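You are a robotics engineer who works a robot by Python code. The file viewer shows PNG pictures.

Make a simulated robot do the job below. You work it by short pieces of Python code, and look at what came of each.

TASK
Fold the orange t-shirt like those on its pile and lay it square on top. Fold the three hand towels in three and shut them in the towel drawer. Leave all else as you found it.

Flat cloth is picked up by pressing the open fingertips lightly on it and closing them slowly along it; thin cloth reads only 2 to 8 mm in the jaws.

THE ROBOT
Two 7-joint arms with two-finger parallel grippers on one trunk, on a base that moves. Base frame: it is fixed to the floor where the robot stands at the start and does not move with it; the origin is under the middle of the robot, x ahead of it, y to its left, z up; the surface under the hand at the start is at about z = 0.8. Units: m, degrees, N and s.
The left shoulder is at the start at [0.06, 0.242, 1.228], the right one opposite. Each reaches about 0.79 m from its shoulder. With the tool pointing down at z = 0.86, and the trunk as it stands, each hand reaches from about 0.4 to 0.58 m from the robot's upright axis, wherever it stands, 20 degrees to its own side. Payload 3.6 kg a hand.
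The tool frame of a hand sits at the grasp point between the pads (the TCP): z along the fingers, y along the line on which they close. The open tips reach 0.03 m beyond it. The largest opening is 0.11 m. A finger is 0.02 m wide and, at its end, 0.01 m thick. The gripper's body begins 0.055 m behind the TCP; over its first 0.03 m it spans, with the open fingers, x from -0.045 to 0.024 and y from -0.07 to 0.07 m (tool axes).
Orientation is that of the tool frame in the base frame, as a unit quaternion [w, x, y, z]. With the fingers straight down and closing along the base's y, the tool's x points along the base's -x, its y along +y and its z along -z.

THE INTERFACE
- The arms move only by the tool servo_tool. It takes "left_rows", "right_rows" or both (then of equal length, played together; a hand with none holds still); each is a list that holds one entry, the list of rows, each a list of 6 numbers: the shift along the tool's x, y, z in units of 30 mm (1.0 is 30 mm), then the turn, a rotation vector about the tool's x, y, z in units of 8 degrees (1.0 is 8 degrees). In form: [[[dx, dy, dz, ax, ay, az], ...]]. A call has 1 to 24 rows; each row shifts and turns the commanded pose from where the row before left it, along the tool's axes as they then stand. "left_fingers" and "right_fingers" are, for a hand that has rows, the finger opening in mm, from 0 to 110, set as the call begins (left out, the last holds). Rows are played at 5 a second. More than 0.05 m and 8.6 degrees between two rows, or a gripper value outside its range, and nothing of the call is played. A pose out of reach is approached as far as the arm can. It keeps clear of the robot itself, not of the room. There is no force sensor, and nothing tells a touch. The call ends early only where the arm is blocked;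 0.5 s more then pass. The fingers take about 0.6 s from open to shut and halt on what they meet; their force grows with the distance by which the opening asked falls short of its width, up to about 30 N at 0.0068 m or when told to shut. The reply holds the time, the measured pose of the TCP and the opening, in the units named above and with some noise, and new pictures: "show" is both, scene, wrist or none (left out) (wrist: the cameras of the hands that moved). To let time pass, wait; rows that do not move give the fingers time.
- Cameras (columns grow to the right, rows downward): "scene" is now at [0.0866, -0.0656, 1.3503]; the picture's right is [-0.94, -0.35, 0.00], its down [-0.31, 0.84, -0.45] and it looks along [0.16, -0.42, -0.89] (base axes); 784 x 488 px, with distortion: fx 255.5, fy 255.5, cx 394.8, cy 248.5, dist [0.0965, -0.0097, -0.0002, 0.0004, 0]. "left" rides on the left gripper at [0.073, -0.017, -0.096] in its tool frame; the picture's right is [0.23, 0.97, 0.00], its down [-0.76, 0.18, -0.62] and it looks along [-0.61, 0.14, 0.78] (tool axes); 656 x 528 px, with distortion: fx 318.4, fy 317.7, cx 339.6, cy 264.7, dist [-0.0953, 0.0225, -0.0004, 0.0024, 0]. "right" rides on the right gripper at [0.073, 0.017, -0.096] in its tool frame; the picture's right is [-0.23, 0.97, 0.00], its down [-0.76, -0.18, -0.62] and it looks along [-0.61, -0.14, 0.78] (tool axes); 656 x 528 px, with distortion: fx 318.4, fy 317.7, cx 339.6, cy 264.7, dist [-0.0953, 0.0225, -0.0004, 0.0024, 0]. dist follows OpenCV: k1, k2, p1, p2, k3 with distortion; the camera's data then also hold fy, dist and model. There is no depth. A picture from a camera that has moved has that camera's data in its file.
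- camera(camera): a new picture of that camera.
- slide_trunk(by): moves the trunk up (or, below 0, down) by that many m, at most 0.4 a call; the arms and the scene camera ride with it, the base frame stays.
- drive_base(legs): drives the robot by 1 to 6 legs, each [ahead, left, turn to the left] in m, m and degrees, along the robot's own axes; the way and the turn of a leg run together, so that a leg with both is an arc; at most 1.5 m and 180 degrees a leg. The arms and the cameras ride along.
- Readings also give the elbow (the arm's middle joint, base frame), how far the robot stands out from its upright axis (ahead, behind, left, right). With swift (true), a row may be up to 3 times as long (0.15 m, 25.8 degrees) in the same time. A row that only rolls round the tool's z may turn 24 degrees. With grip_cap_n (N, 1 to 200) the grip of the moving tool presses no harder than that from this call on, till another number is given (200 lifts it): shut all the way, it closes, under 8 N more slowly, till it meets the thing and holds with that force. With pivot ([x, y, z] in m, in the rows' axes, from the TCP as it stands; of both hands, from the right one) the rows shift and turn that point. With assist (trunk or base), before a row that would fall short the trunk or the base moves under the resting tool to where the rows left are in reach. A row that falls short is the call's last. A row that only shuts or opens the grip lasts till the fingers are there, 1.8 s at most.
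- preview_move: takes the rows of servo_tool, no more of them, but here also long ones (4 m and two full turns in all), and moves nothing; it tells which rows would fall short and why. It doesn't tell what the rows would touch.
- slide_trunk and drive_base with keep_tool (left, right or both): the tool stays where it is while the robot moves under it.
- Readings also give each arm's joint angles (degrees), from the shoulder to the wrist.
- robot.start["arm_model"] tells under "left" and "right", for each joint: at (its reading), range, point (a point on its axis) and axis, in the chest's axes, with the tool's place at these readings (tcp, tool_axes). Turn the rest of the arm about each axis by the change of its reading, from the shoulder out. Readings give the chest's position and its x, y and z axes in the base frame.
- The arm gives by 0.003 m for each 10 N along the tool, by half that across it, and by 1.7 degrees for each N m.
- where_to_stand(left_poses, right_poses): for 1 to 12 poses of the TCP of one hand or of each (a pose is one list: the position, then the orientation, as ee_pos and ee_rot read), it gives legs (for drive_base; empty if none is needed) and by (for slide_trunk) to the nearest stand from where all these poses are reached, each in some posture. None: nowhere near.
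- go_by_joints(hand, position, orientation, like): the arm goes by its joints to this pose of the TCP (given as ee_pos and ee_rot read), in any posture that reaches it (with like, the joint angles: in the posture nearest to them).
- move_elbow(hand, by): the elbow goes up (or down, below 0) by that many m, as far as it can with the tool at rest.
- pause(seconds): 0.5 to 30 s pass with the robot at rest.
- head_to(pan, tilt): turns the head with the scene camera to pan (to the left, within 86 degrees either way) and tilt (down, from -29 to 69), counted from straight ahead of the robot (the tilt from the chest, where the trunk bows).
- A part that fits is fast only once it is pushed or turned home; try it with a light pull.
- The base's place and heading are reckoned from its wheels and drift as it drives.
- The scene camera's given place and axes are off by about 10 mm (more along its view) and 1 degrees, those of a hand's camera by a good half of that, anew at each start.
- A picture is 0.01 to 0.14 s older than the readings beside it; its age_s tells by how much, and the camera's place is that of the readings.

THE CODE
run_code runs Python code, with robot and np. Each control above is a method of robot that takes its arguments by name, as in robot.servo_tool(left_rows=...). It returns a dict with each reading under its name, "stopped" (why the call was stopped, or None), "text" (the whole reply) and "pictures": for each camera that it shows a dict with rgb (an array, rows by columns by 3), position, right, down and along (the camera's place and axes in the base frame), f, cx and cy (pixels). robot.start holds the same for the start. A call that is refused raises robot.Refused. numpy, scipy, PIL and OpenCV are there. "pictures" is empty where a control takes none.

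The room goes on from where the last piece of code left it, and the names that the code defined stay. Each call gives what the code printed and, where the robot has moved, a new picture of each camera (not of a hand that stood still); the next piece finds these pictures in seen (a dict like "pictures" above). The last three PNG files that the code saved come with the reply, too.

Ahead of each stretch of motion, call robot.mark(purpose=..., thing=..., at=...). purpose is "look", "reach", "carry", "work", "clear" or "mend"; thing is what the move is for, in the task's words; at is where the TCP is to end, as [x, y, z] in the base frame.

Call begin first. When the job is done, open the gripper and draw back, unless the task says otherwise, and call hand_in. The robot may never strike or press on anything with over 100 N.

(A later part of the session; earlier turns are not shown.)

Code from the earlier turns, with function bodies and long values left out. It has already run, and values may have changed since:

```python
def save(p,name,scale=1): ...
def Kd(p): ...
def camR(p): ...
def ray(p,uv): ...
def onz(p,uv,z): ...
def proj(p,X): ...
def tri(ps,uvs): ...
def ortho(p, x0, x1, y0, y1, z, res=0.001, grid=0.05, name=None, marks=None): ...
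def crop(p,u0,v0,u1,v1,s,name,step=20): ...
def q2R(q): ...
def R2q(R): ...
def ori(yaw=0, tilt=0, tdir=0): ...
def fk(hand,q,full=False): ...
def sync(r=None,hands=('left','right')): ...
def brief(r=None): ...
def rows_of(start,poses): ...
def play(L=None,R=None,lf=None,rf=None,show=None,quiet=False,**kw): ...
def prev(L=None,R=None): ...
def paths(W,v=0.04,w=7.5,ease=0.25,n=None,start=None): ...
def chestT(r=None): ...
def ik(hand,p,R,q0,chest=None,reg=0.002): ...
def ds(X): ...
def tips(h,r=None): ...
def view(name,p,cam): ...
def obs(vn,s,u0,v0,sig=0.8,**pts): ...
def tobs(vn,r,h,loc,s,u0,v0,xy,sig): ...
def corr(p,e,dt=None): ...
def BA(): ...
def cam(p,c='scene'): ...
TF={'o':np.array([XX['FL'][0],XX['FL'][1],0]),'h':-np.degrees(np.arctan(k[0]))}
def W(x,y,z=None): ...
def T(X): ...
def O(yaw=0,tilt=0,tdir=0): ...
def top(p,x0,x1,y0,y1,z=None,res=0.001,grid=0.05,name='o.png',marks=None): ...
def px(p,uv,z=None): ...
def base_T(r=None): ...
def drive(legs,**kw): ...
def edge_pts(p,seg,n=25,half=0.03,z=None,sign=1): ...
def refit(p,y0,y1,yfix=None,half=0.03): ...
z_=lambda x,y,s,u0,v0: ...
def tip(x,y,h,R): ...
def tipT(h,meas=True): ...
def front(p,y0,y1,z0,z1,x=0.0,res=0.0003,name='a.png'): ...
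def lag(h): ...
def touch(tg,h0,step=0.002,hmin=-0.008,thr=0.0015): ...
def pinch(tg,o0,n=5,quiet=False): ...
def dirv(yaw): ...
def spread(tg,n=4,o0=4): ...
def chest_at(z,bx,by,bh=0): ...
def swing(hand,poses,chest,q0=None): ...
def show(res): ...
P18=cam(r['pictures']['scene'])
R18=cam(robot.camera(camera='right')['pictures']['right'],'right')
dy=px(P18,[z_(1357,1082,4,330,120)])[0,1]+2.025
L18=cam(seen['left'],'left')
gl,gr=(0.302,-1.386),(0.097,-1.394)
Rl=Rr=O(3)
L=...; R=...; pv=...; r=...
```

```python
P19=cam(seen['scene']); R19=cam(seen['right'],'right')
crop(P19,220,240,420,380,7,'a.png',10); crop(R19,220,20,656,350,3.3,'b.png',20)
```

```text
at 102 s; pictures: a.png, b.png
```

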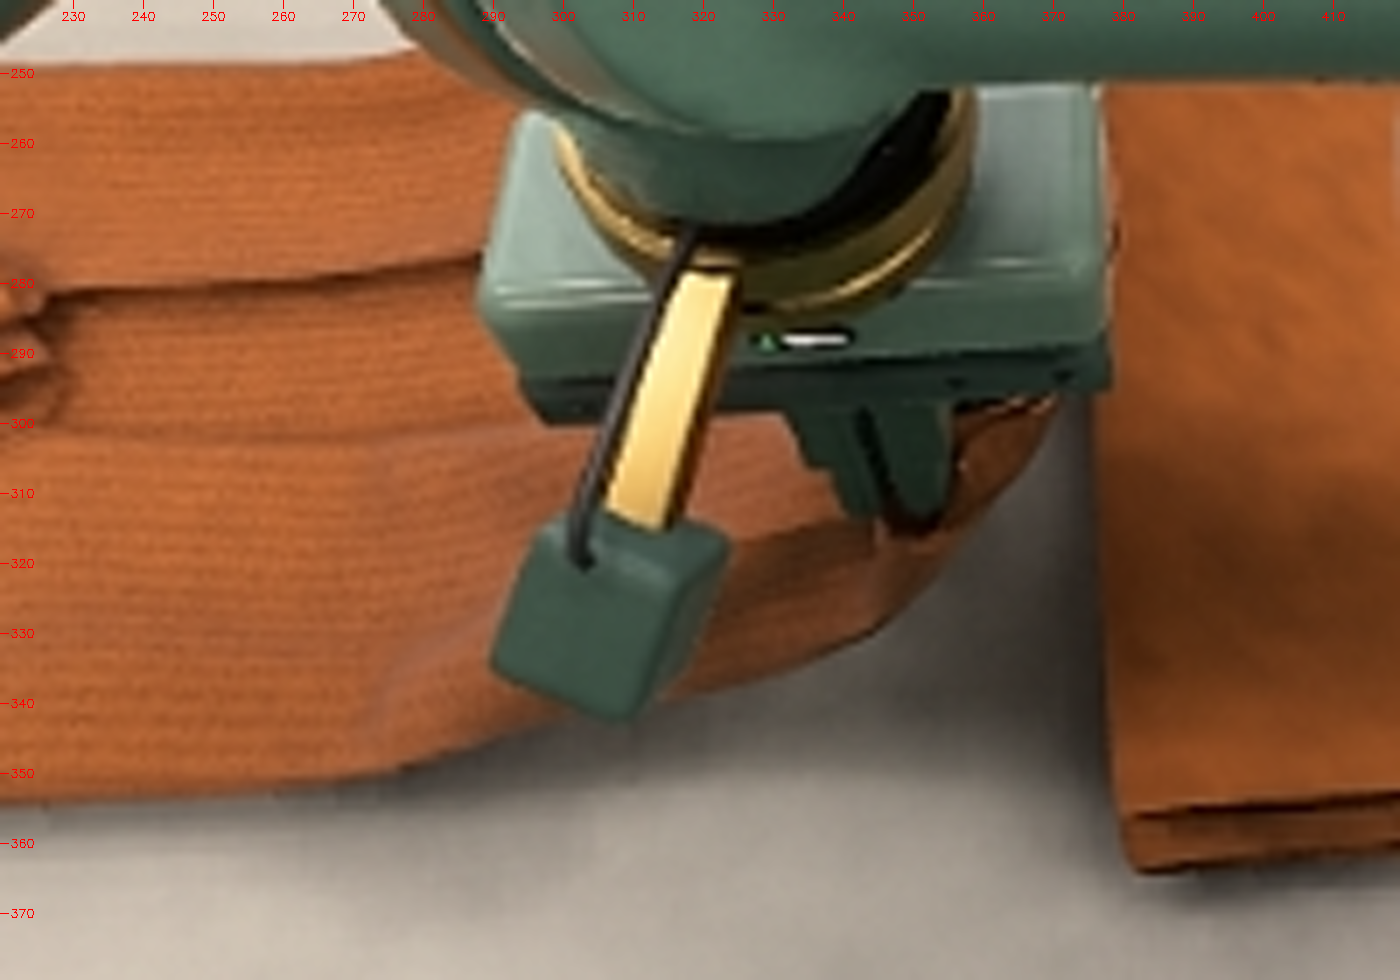

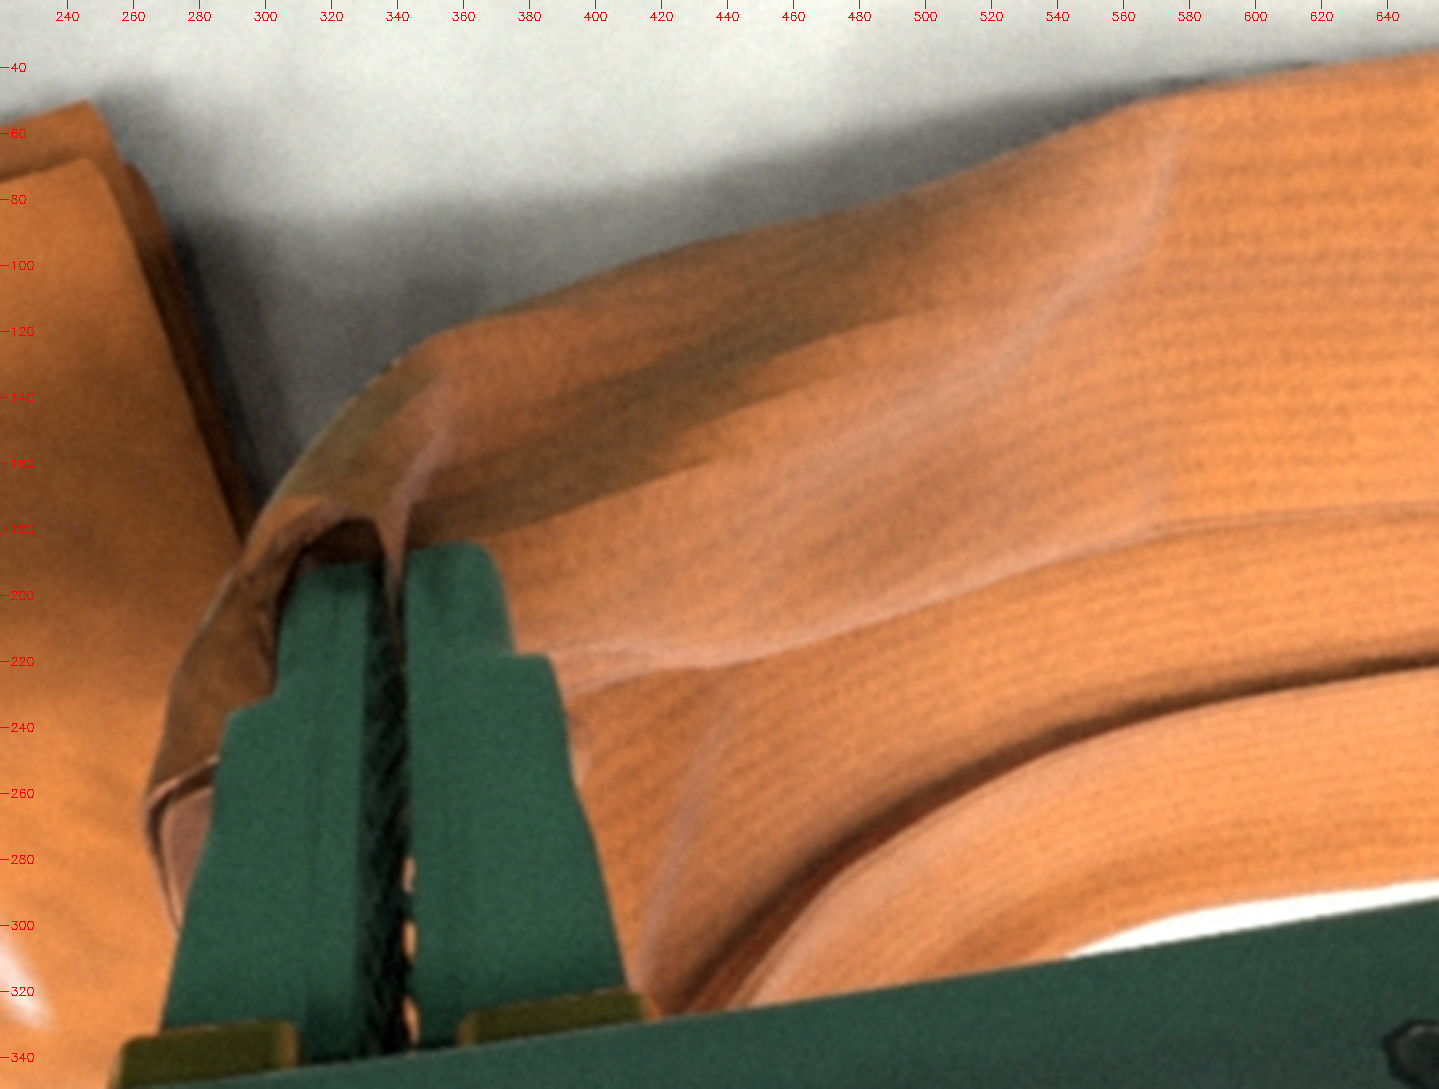

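```python
r=drive([[0,-0.2,0]])
P20=cam(r['pictures']['scene'])
refit(P20,-1.0,-2.0)
print(px(P20,[(460,146)]))
top(P20,-0.05,0.9,-2.1,-0.9,z=0.80,res=0.001,grid=0.05)
```

```text
t=103.8 stopped=None
 left p=[0.207, -1.5508, 0.9901] err_mm=[0.0, 0.0, 0.0] ang=0.0 open=0.0076 q=[66.8, 12.8, -54.6, 79.9, 109.6, -141.0, 110.1] elbow=[0.0889, -1.299, 1.102]
 right p=[0.0083, -1.4975, 0.9901] err_mm=[0.0, 0.0, 0.0] ang=0.0 open=0.0028 q=[71.4, -1.2, -79.6, 104.4, 117.5, -133.9, 146.1] elbow=[-0.057, -1.771, 1.1131]
 base=[-0.3218, -1.4689, -18.0] chest=[-0.2835, -1.4808, 1.2395] out=[0.58, 0.3, 0.36, 0.3]
base in table frame [-0.2389 -1.697  -0.6941]
edge n 25 x at mid 0.0004 angle -0.05 rms 0.0003
base in table frame [-0.2394 -1.6968 -0.7445]
[[ 0.8283 -1.9713  0.8   ]]
at 104 s; pictures: scene, right, left, o.png
```

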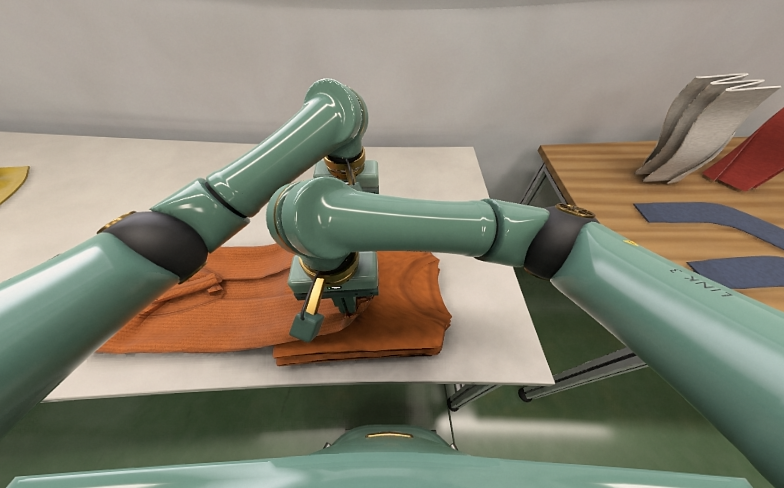

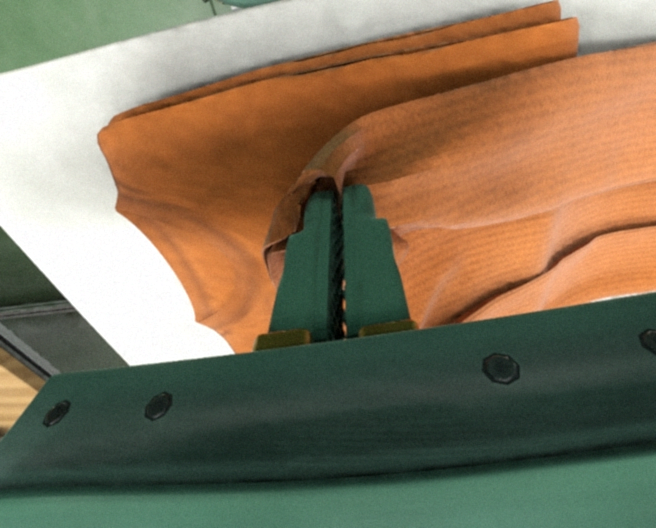

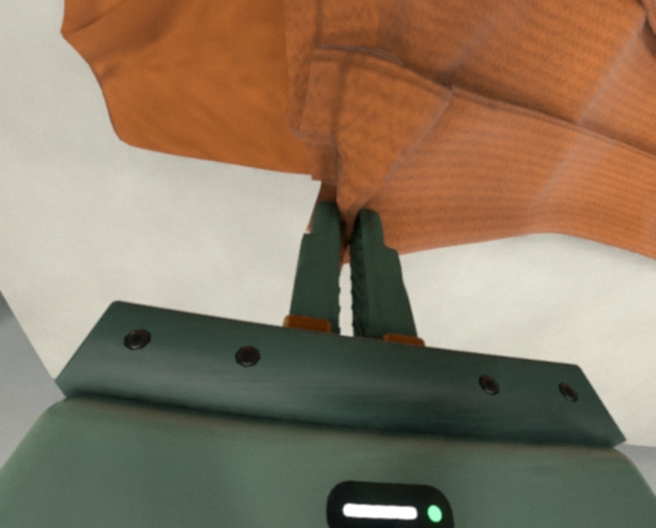

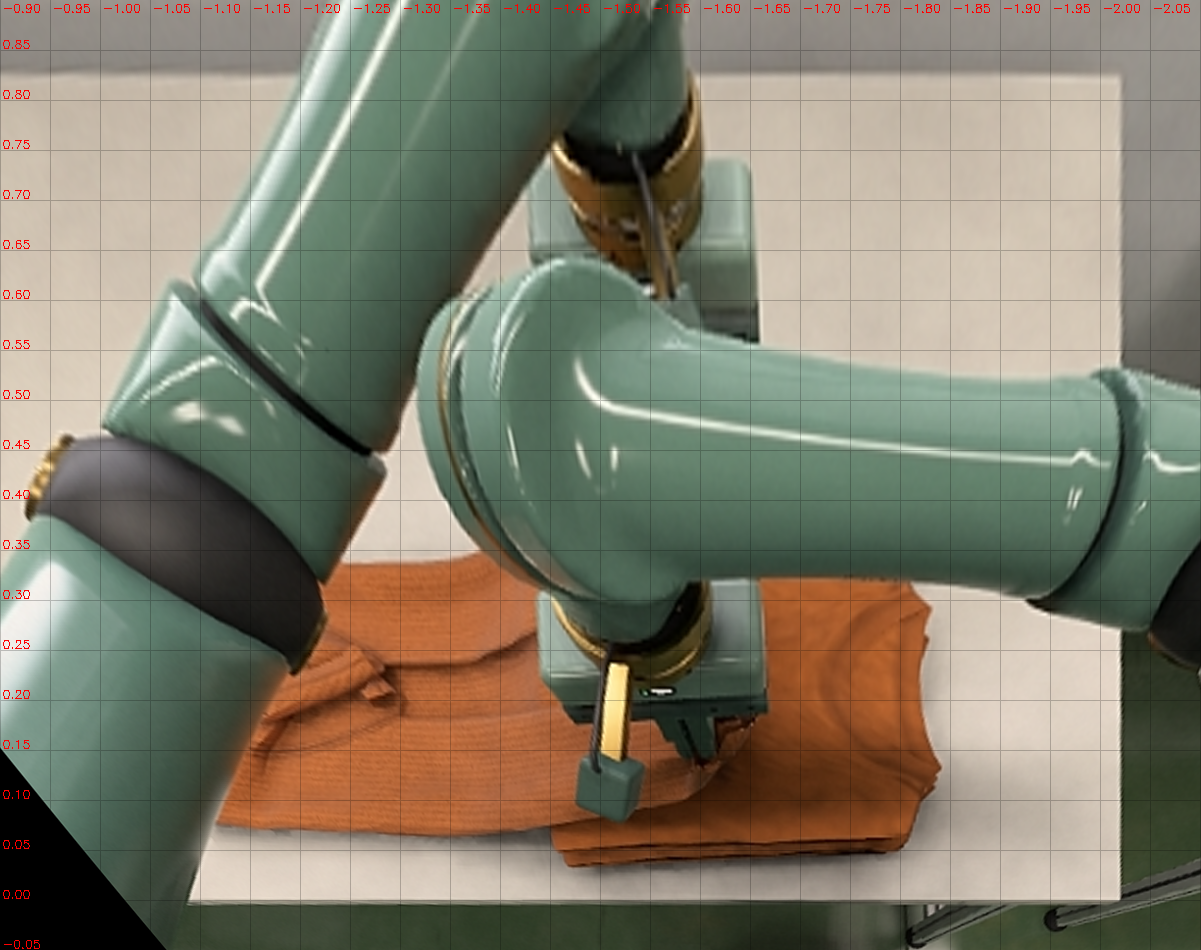

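```python
dy=px(P20,[(553.5,383)])[0,1]+2.025; TF['o']=W(0,dy,0); print(dy,base_T(),tipT('left'),tipT('right'))
L,R=paths({'left':[tip(0.262,-1.64,0.155,O(3)),tip(0.255,-1.68,0.135,O(3))],'right':[tip(0.042,-1.655,0.16,O(3)),tip(0.032,-1.70,0.145,O(3))]},v=0.02,ease=0.6)
pv=prev(L,R)
if 'every row' in pv['text']:
    r=play(L,R,show='both'); P21=cam(r['pictures']['scene'])
    top(P21,-0.05,0.5,-1.95,-1.0,z=0.85,res=0.0007,grid=0.05)
```

```text
0.00749999999999984 (np.float64(-0.2393870621355334), np.float64(-1.704260964541134), np.float64(-0.7444619143304827)) [ 0.2899 -1.6254  0.1601] [ 0.0844 -1.6336  0.1601]
PREVIEW: right hand would fall short: row 4, 5, 6, 7, 8 (row 4: the arm would meet the robot's body; short by 0.009 m and 0.0 degrees; the last pose is in reach with the trunk moved by 0.1 m; with assist the robot looks for a place from which the rows are in reach)
at 104 s; pictures: scene
```

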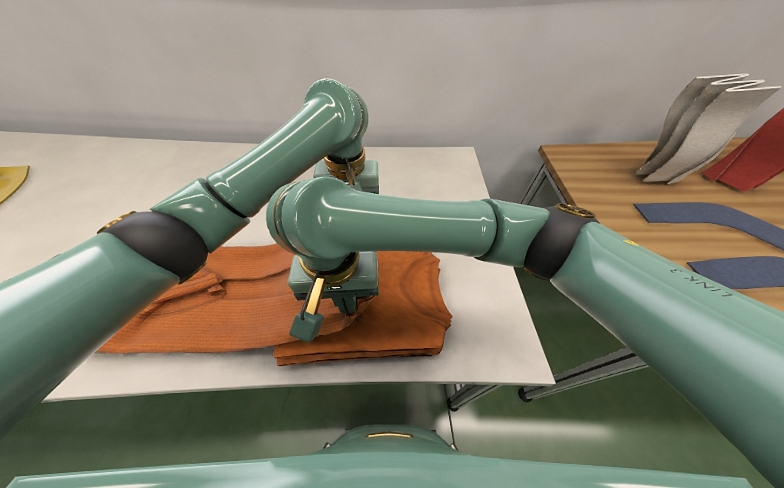

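```python
L,R=paths({'left':[tip(0.264,-1.642,0.152,O(3,-5)),tip(0.257,-1.68,0.135,O(3,-7))],'right':[tip(0.045,-1.657,0.155,O(3,-12)),tip(0.035,-1.70,0.14,O(3,-15))]},v=0.02,ease=0.6)
pv=prev(L,R)
if 'every row' in pv['text']:
    r=play(L,R,show='both'); P21=cam(r['pictures']['scene'])
    top(P21,-0.05,0.5,-1.95,-1.0,z=0.85,res=0.0007,grid=0.05)
```

```text
PREVIEW: every row is in reach
t=106.6 stopped=None
 left p=[0.1627, -1.5942, 0.9658] err_mm=[-0.2, -0.1, -0.2] ang=0.1 open=0.0075 q=[66.5, 5.2, -58.3, 73.3, 112.6, -140.3, 114.1] elbow=[0.077, -1.3391, 1.097]
 right p=[-0.0506, -1.5484, 0.9719] err_mm=[0.5, 0.1, 0.3] ang=0.3 open=0.0028 q=[66.5, 11.2, -78.2, 113.5, 128.1, -130.9, 143.7] elbow=[-0.089, -1.8311, 1.09]
 base=[-0.3217, -1.4685, -17.9] chest=[-0.2831, -1.4801, 1.2398] out=[0.58, 0.3, 0.32, 0.34]
at 107 s; pictures: scene, right, left, o.png
```

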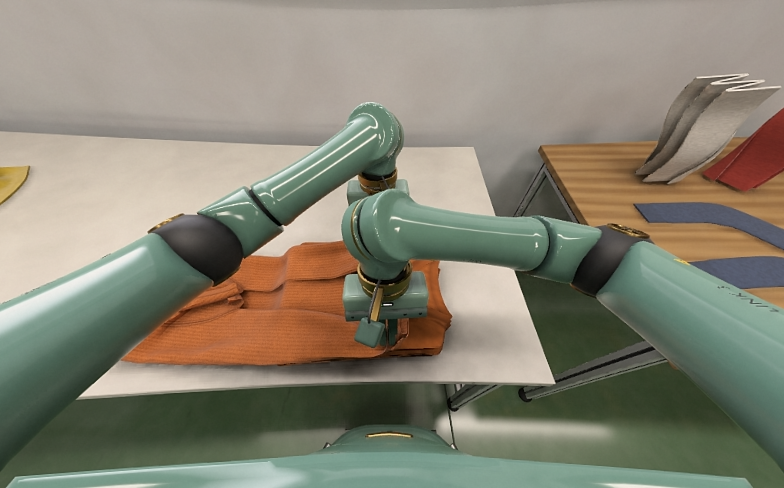

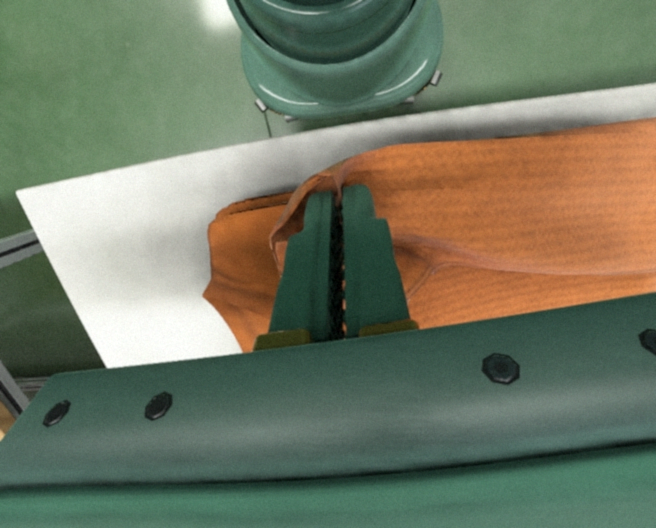

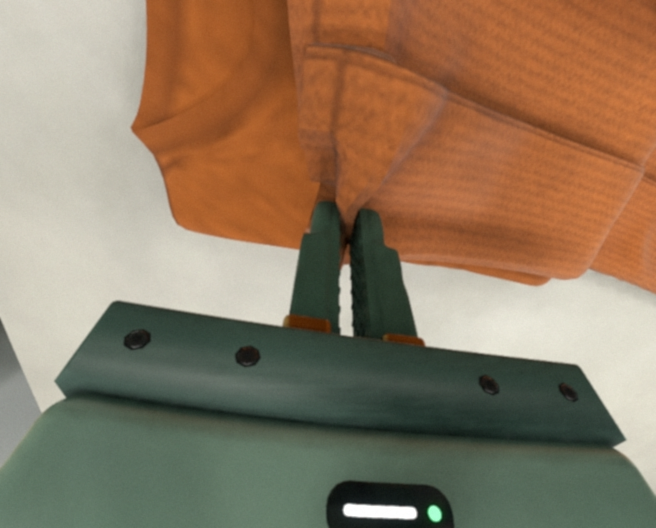

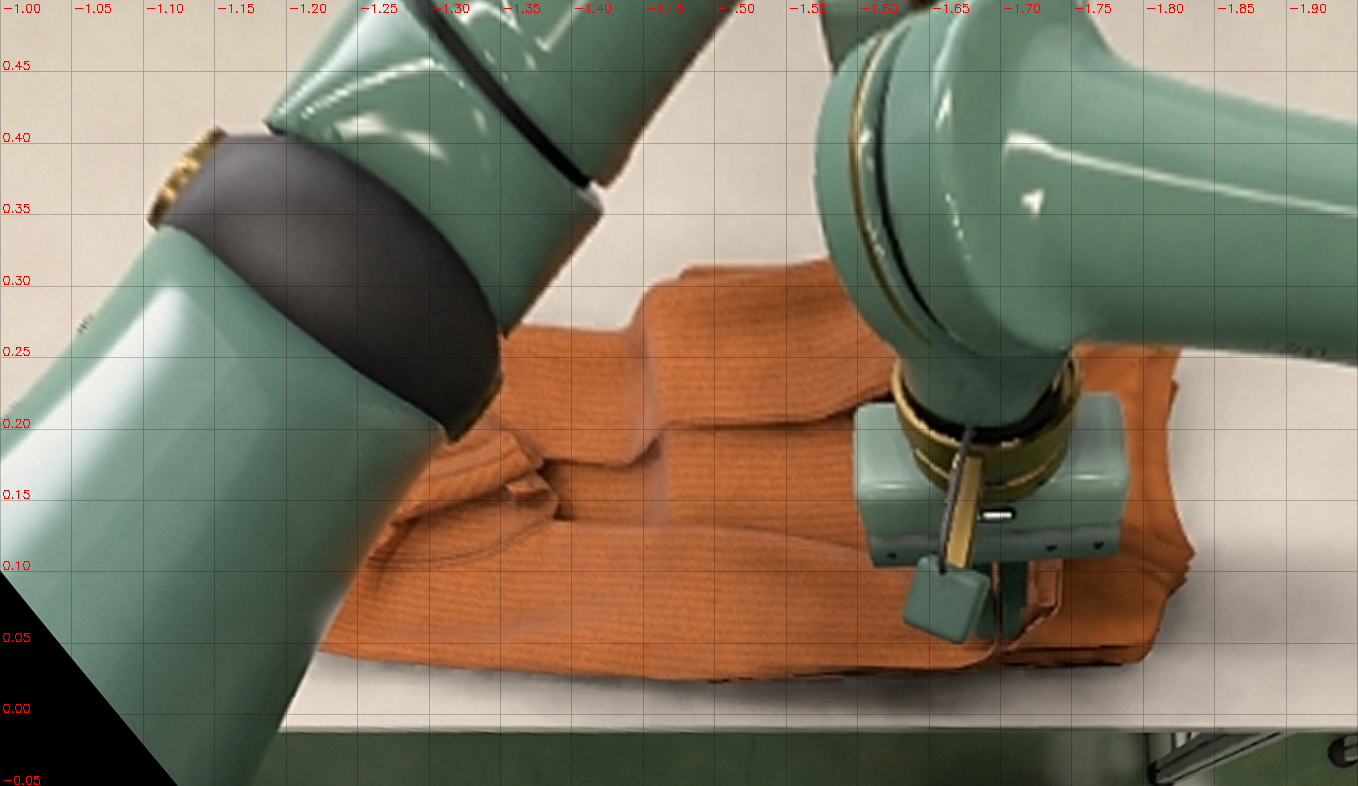

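```python
L,R=paths({'left':[tip(0.28,-1.708,0.10,O(3,-3)),tip(0.305,-1.728,0.058,O(3))],'right':[tip(0.055,-1.722,0.105,O(3,-8)),tip(0.086,-1.737,0.058,O(3))]},v=0.02,ease=0.7)
pv=prev(L,R)
if 'every row' in pv['text']:
    r=play(L,R,show='both'); P22=cam(r['pictures']['scene'])
    top(P22,-0.05,0.5,-1.95,-1.0,z=0.85,res=0.0007,grid=0.05)
```

```text
PREVIEW: every row is in reach
t=109.0 stopped=None
 left p=[0.189, -1.6498, 0.8967] err_mm=[-2.0, 3.3, 8.7] ang=0.4 open=0.0077 q=[64.8, -8.2, -57.0, 47.8, 80.4, -114.1, 86.4] elbow=[0.045, -1.4039, 1.093]
 right p=[-0.0247, -1.594, 0.8945] err_mm=[-3.9, 2.7, 6.5] ang=0.4 open=0.0028 q=[51.1, 17.9, -75.0, 114.8, 99.1, -132.5, 130.4] elbow=[-0.1501, -1.8502, 1.0272]
 base=[-0.3218, -1.4684, -17.9] chest=[-0.2873, -1.4777, 1.2396] out=[0.59, 0.3, 0.3, 0.37]
at 109 s; pictures: scene, right, left, o.png
```

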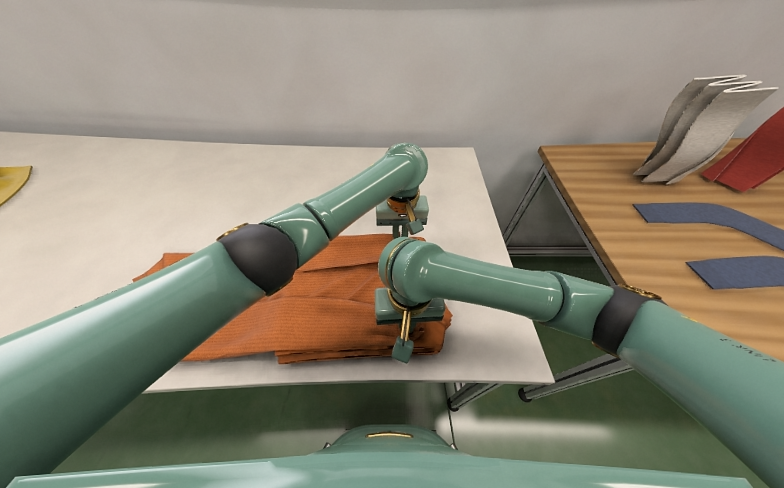

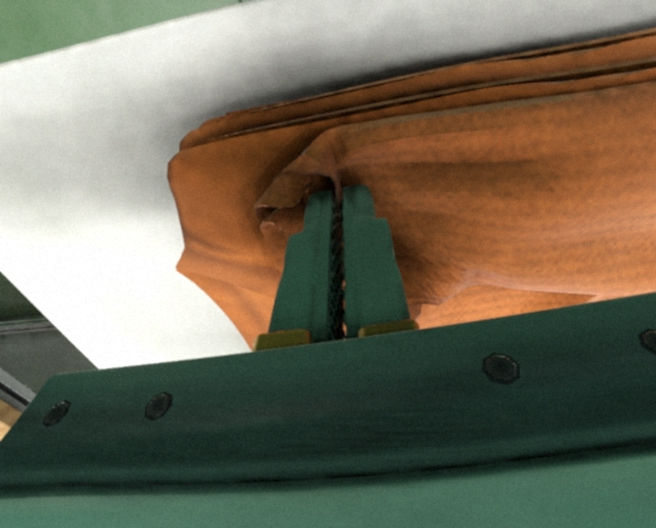

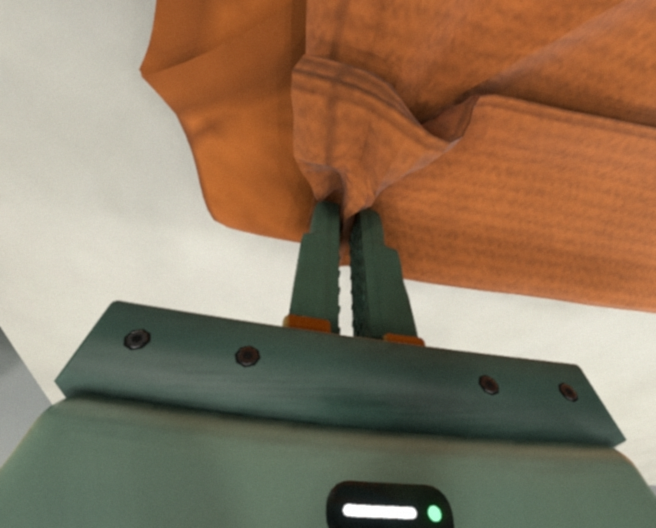

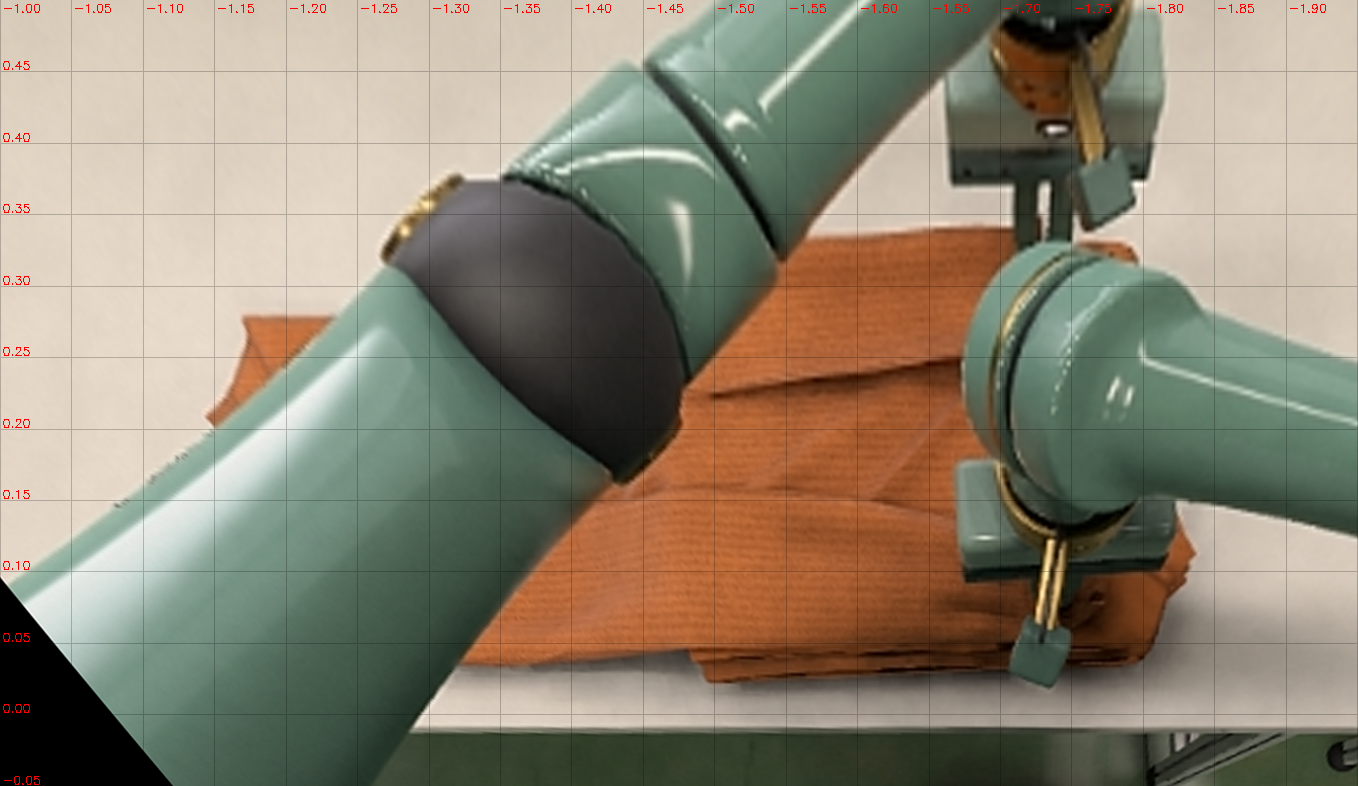

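```python
cl,cr=tipT('left'),tipT('right'); print(cl,cr)
r=spread({'left':((0.304,-1.726),(0.05,-1),cl[2]-0.001,O(3),44),'right':((0.084,-1.736),(0.05,-1),cr[2]-0.001,O(3),44)},n=3,o0=5)
```

```text
[ 0.302  -1.7253  0.0667] [ 0.0813 -1.7356  0.0645]
t 109.8 {'left': (0.0076, 0.0026), 'right': (0.0054, 0.0017)}
t 110.7 {'left': (0.0179, 0.0013), 'right': (0.0183, 0.0021)}
t 111.8 {'left': (0.0311, 0.0012), 'right': (0.0312, 0.0023)}
t 113.0 {'left': (0.0441, 0.0014), 'right': (0.0437, 0.0018)}
at 113 s; pictures: scene, right, left
```

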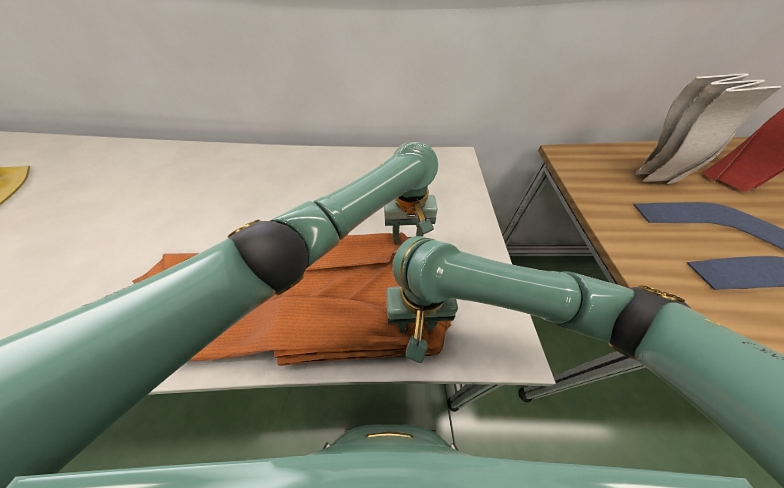

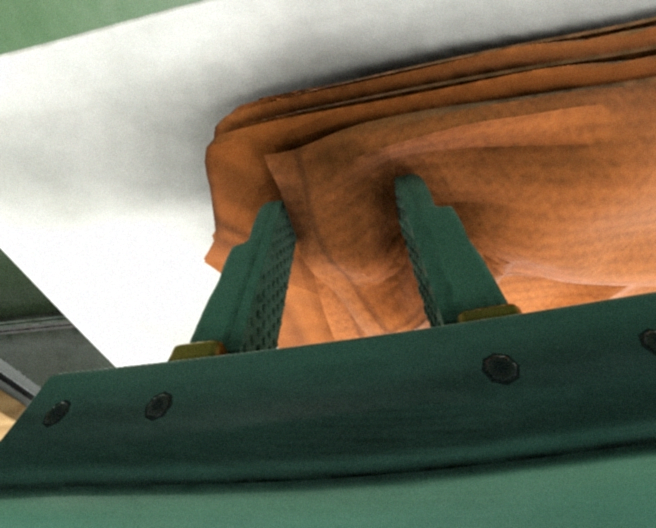

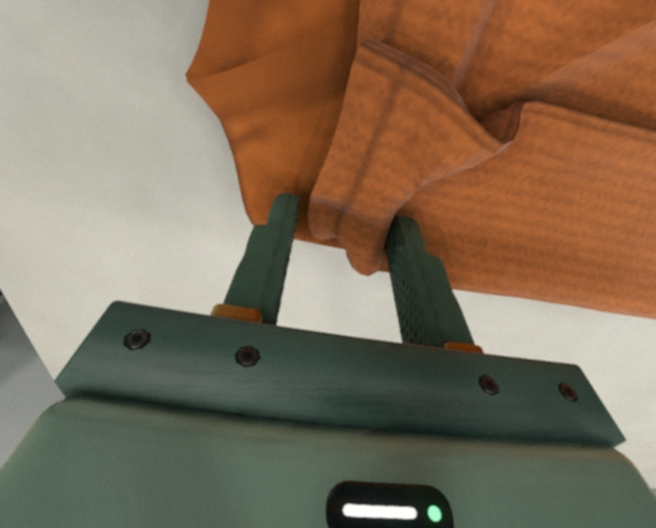

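```python
cl,cr=tipT('left',False),tipT('right',False)
L,_=paths({'left':[tip(0.304,cl[1]-0.004,0.069,O(3)),tip(0.304,cl[1]-0.04,0.0685,O(3,4))]},v=0.012,ease=0.4)
pv=prev(L,None)
if 'every row' in pv['text']:
    robot.mark(purpose="work",thing="orange t-shirt",at=L[-1][0].tolist())
    r=play(L,None,show='wrist')
```

```text
PREVIEW: every row is in reach
t=114.8 stopped=None
 left p=[0.1705, -1.7071, 0.9005] err_mm=[-0.5, -0.1, 1.4] ang=0.2 open=0.0443 q=[67.7, -17.6, -59.3, 37.9, 73.6, -105.8, 85.3] elbow=[0.0231, -1.4491, 1.1131]
 right p=[-0.0272, -1.6145, 0.8953] err_mm=[0.0, -0.5, 1.8] ang=0.3 open=0.0438 q=[51.1, 21.5, -74.5, 117.7, 99.0, -131.7, 129.6] elbow=[-0.159, -1.867, 1.031]
 base=[-0.3217, -1.4685, -17.9] chest=[-0.2836, -1.4798, 1.2389] out=[0.58, 0.3, 0.31, 0.39]
at 115 s; pictures: scene, left
```

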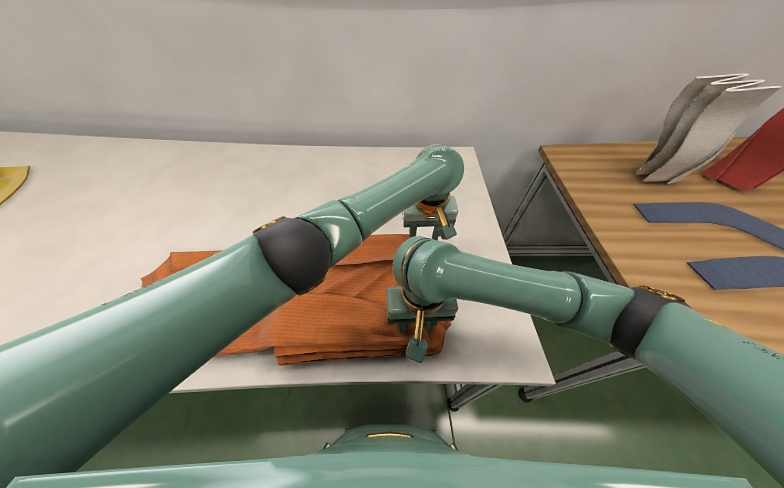

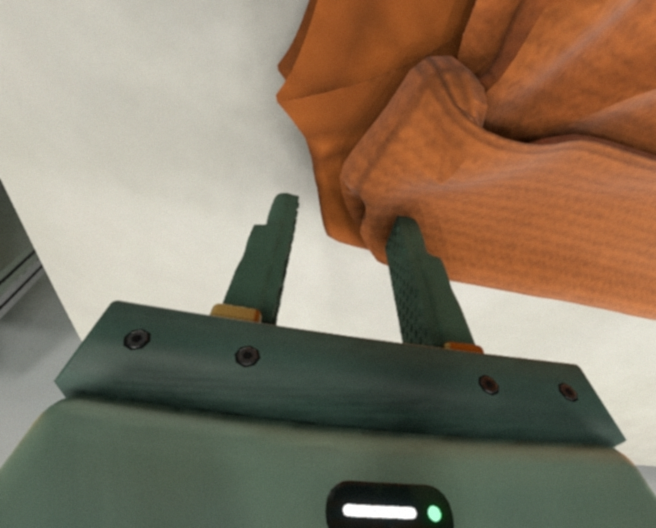

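```python
cl,cr=tipT('left',False),tipT('right',False)
L,R=paths({'left':[tip(cl[0],cl[1]+0.005,0.11,O(0,5)),tip(0.29,-1.33,0.17,O(-60,5))],'right':[tip(cr[0],cr[1],0.11,O(5)),tip(0.12,-1.93,0.17,O(45))]},v=0.045,ease=0.5)
pv=prev(L,R)
if 'every row' in pv['text']:
    robot.mark(purpose="clear",thing="orange t-shirt",at=L[-1][0].tolist())
    r=play(L,R,show='both'); P23=cam(r['pictures']['scene'])
    top(P23,-0.05,0.5,-1.95,-1.0,z=0.865,res=0.0007,grid=0.05); crop(P23,230,210,480,380,6,'a.png',10)
```

```text
PREVIEW: every row is in reach
t=118.6 stopped=None
 left p=[0.2918, -1.2665, 1.0003] err_mm=[-0.5, 1.2, -0.0] ang=0.4 open=0.0441 q=[51.6, 45.5, -28.8, 89.2, 107.9, -137.2, 12.8] elbow=[0.0481, -1.1101, 1.096]
 right p=[-0.0452, -1.7911, 1.0011] err_mm=[0.4, -0.0, 1.1] ang=0.2 open=0.0440 q=[54.9, 50.9, -52.3, 130.1, 125.5, -138.2, 75.1] elbow=[-0.2441, -1.9861, 1.1101]
 base=[-0.3217, -1.4685, -17.9] chest=[-0.2834, -1.4798, 1.2394] out=[0.58, 0.3, 0.53, 0.54]
at 119 s; pictures: scene, right, left, o.png, a.png
```

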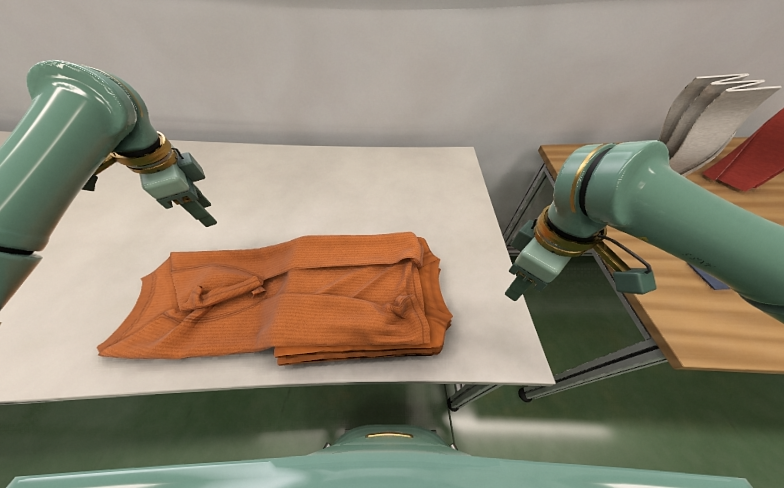

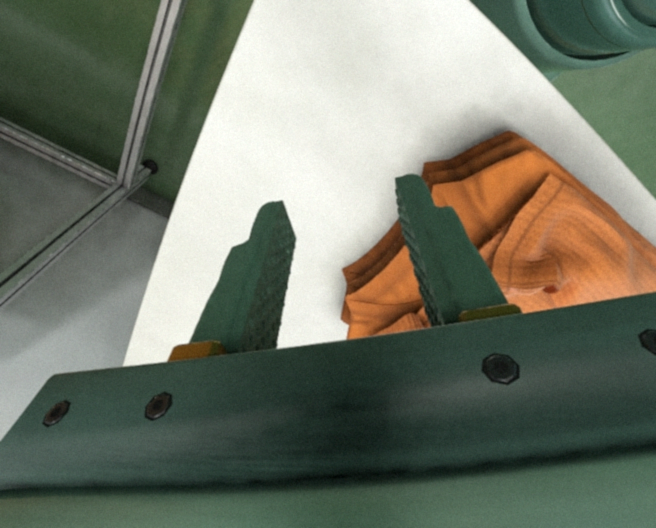

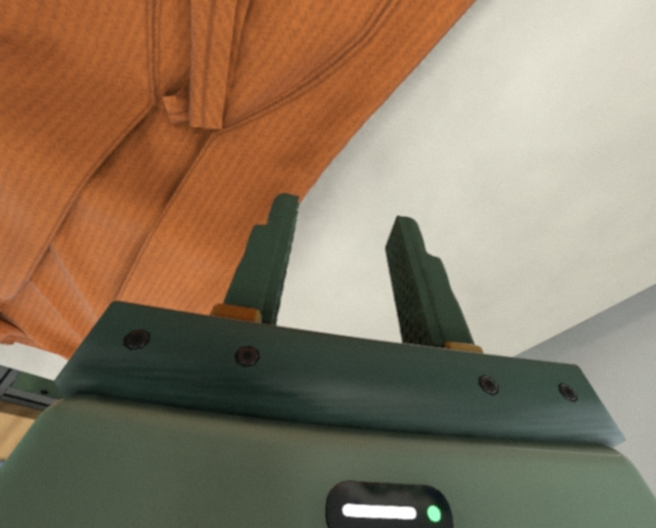

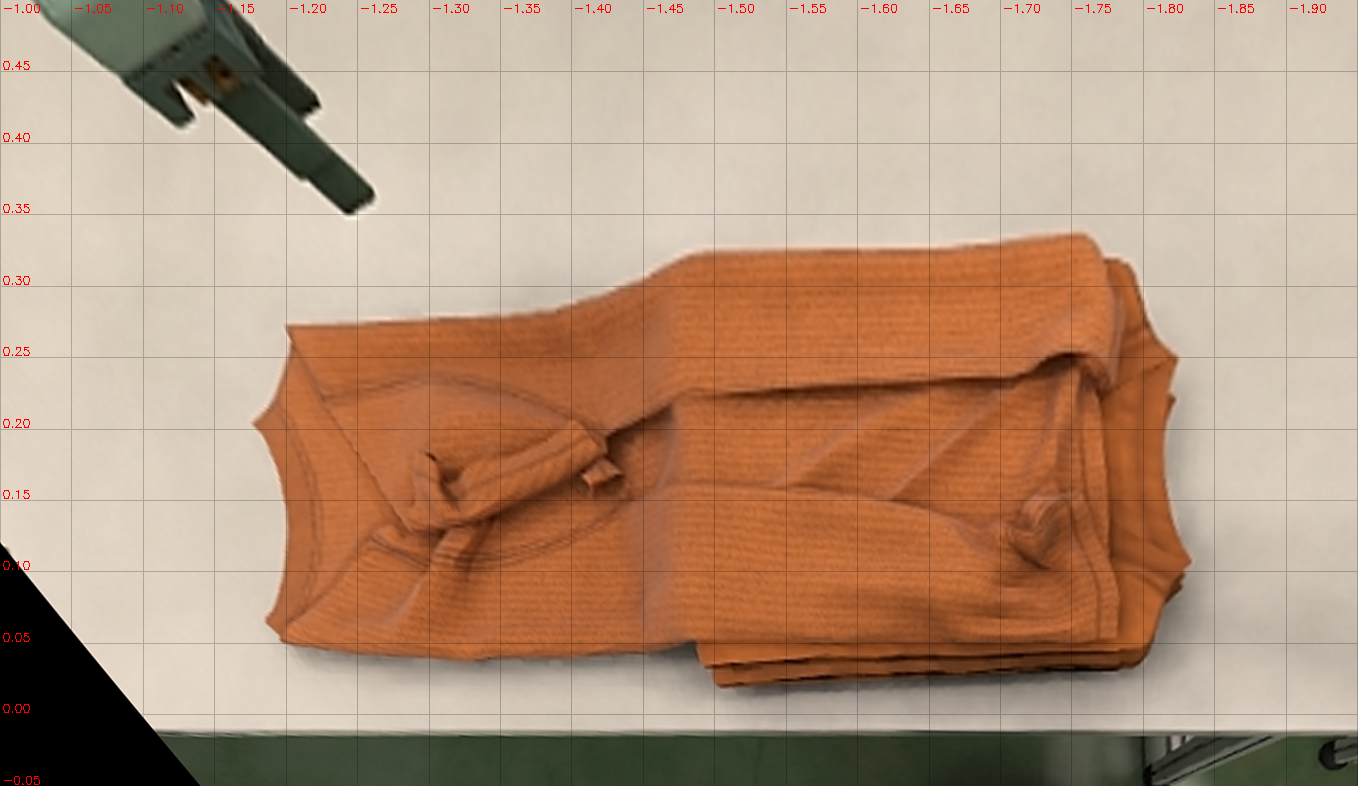

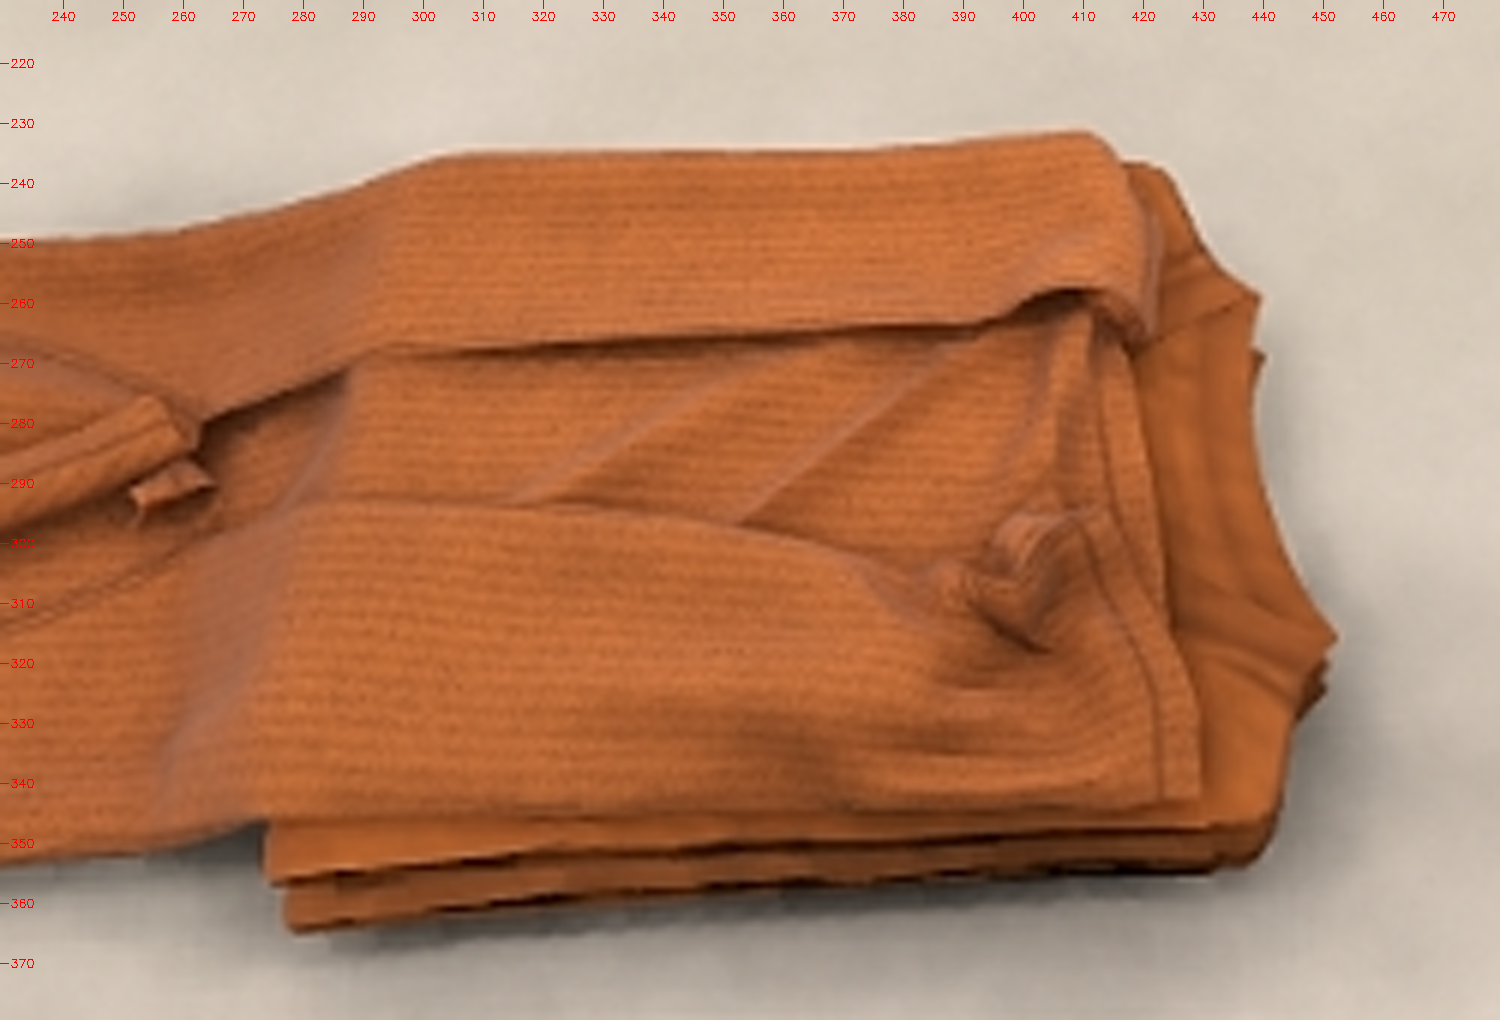

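```python
print('collar near, corner near, collar far, corner far',px(P23,[(97,347.5),(100,355),(140.5,277.5),(170.5,251.5)],0.805))
print('pile near-left',px(P23,[(273.8,356)],0.852),'collar',px(P23,[(452,315.5)],0.837))
bx,by,bh=base_T()
def Y(rel): return by+rel
# emulate the fold's arm moves in the robot's frame
for r0,t0 in ((0.15,0),(0.10,-12)):
    Ls=[tip(0.285,Y(r0-0.02),0.08,O(-90,t0,90)),tip(0.285,Y(r0-0.02),0.005,O(-90,t0,90))]; Rs=[tip(0.10,Y(r0-0.15),0.12,O(80)),tip(0.085,Y(r0),0.005,O(90,t0,90))]
    for dyy,h,t in ((0.015,0.08,12),(0.05,0.17,28),(0.115,0.27,42)):
        Ls.append(tip(0.285,Y(r0-0.02-dyy),h,O(-90,t,90))); Rs.append(tip(0.085,Y(r0-dyy),h,O(90,t,90)))
    L,R=paths({'left':Ls,'right':Rs},v=0.04); print(r0,t0); prev(L,R)
```

```text
collar near, corner near, collar far, corner far [[ 0.0825 -1.1266  0.805 ]
 [ 0.068  -1.1411  0.805 ]
 [ 0.2406 -1.114   0.805 ]
 [ 0.3166 -1.1406  0.805 ]]
pile near-left [[ 0.0381 -1.4854  0.852 ]] collar [[ 0.119  -1.8397  0.837 ]]
0.15 0
PREVIEW: every row is in reach
0.1 -12
PREVIEW: left hand would fall short: row 23, 24 (row 23: joint 2 at its end (1 is at the shoulder); short by 0.027 m and 3.0 degrees; no clear posture reaches the last pose from here; it does with the base 0.071 m ahead and -0.071 to the left; it does with the tool turned by [-7.0, -21.0, -20.0] degrees about the base axes; with assist the robot looks for a place from which the rows are in reach)
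at 119 s; pictures: scene
```

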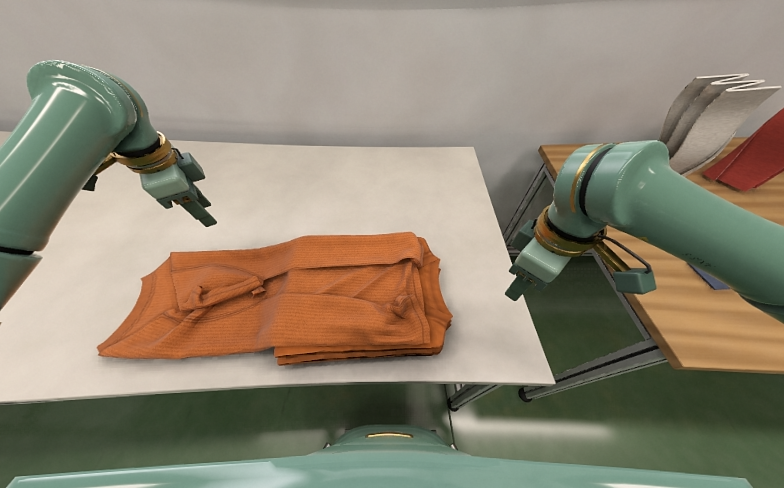

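```python
robot.mark(purpose="reach",thing="orange t-shirt",at=tip(0.095,-1.156,0.005,O(90))[0].tolist())
r=drive([[0.002,0.392,0.7]])
P24=cam(r['pictures']['scene'])
refit(P24,-0.7,-1.9)
print(px(P24,[(585,146)]))
top(P24,-0.05,0.9,-2.1,-0.9,z=0.805,res=0.0008,grid=0.05)
```

```text
t=121.4 stopped=None
 left p=[0.4076, -0.8972, 1.001] err_mm=[0.0, 0.0, 0.0] ang=0.0 open=0.0441 q=[51.7, 45.4, -28.9, 89.1, 107.8, -137.2, 12.9] elbow=[0.162, -0.7421, 1.096]
 right p=[0.0758, -1.4251, 1.0008] err_mm=[0.0, 0.0, 0.0] ang=0.0 open=0.0440 q=[54.9, 51.0, -52.4, 130.3, 125.5, -138.2, 75.3] elbow=[-0.1212, -1.6209, 1.1098]
 base=[-0.2014, -1.1043, -17.6] chest=[-0.1654, -1.1166, 1.2391] out=[0.58, 0.3, 0.53, 0.54]
base in table frame [-0.2326 -1.3204 -0.3445]
edge n 31 x at mid -0.0007 angle 0.00 rms 0.0005
base in table frame [-0.2318 -1.3204 -0.3409]
[[ 0.821  -2.0423  0.8   ]]
at 121 s; pictures: scene, right, left, o.png
```

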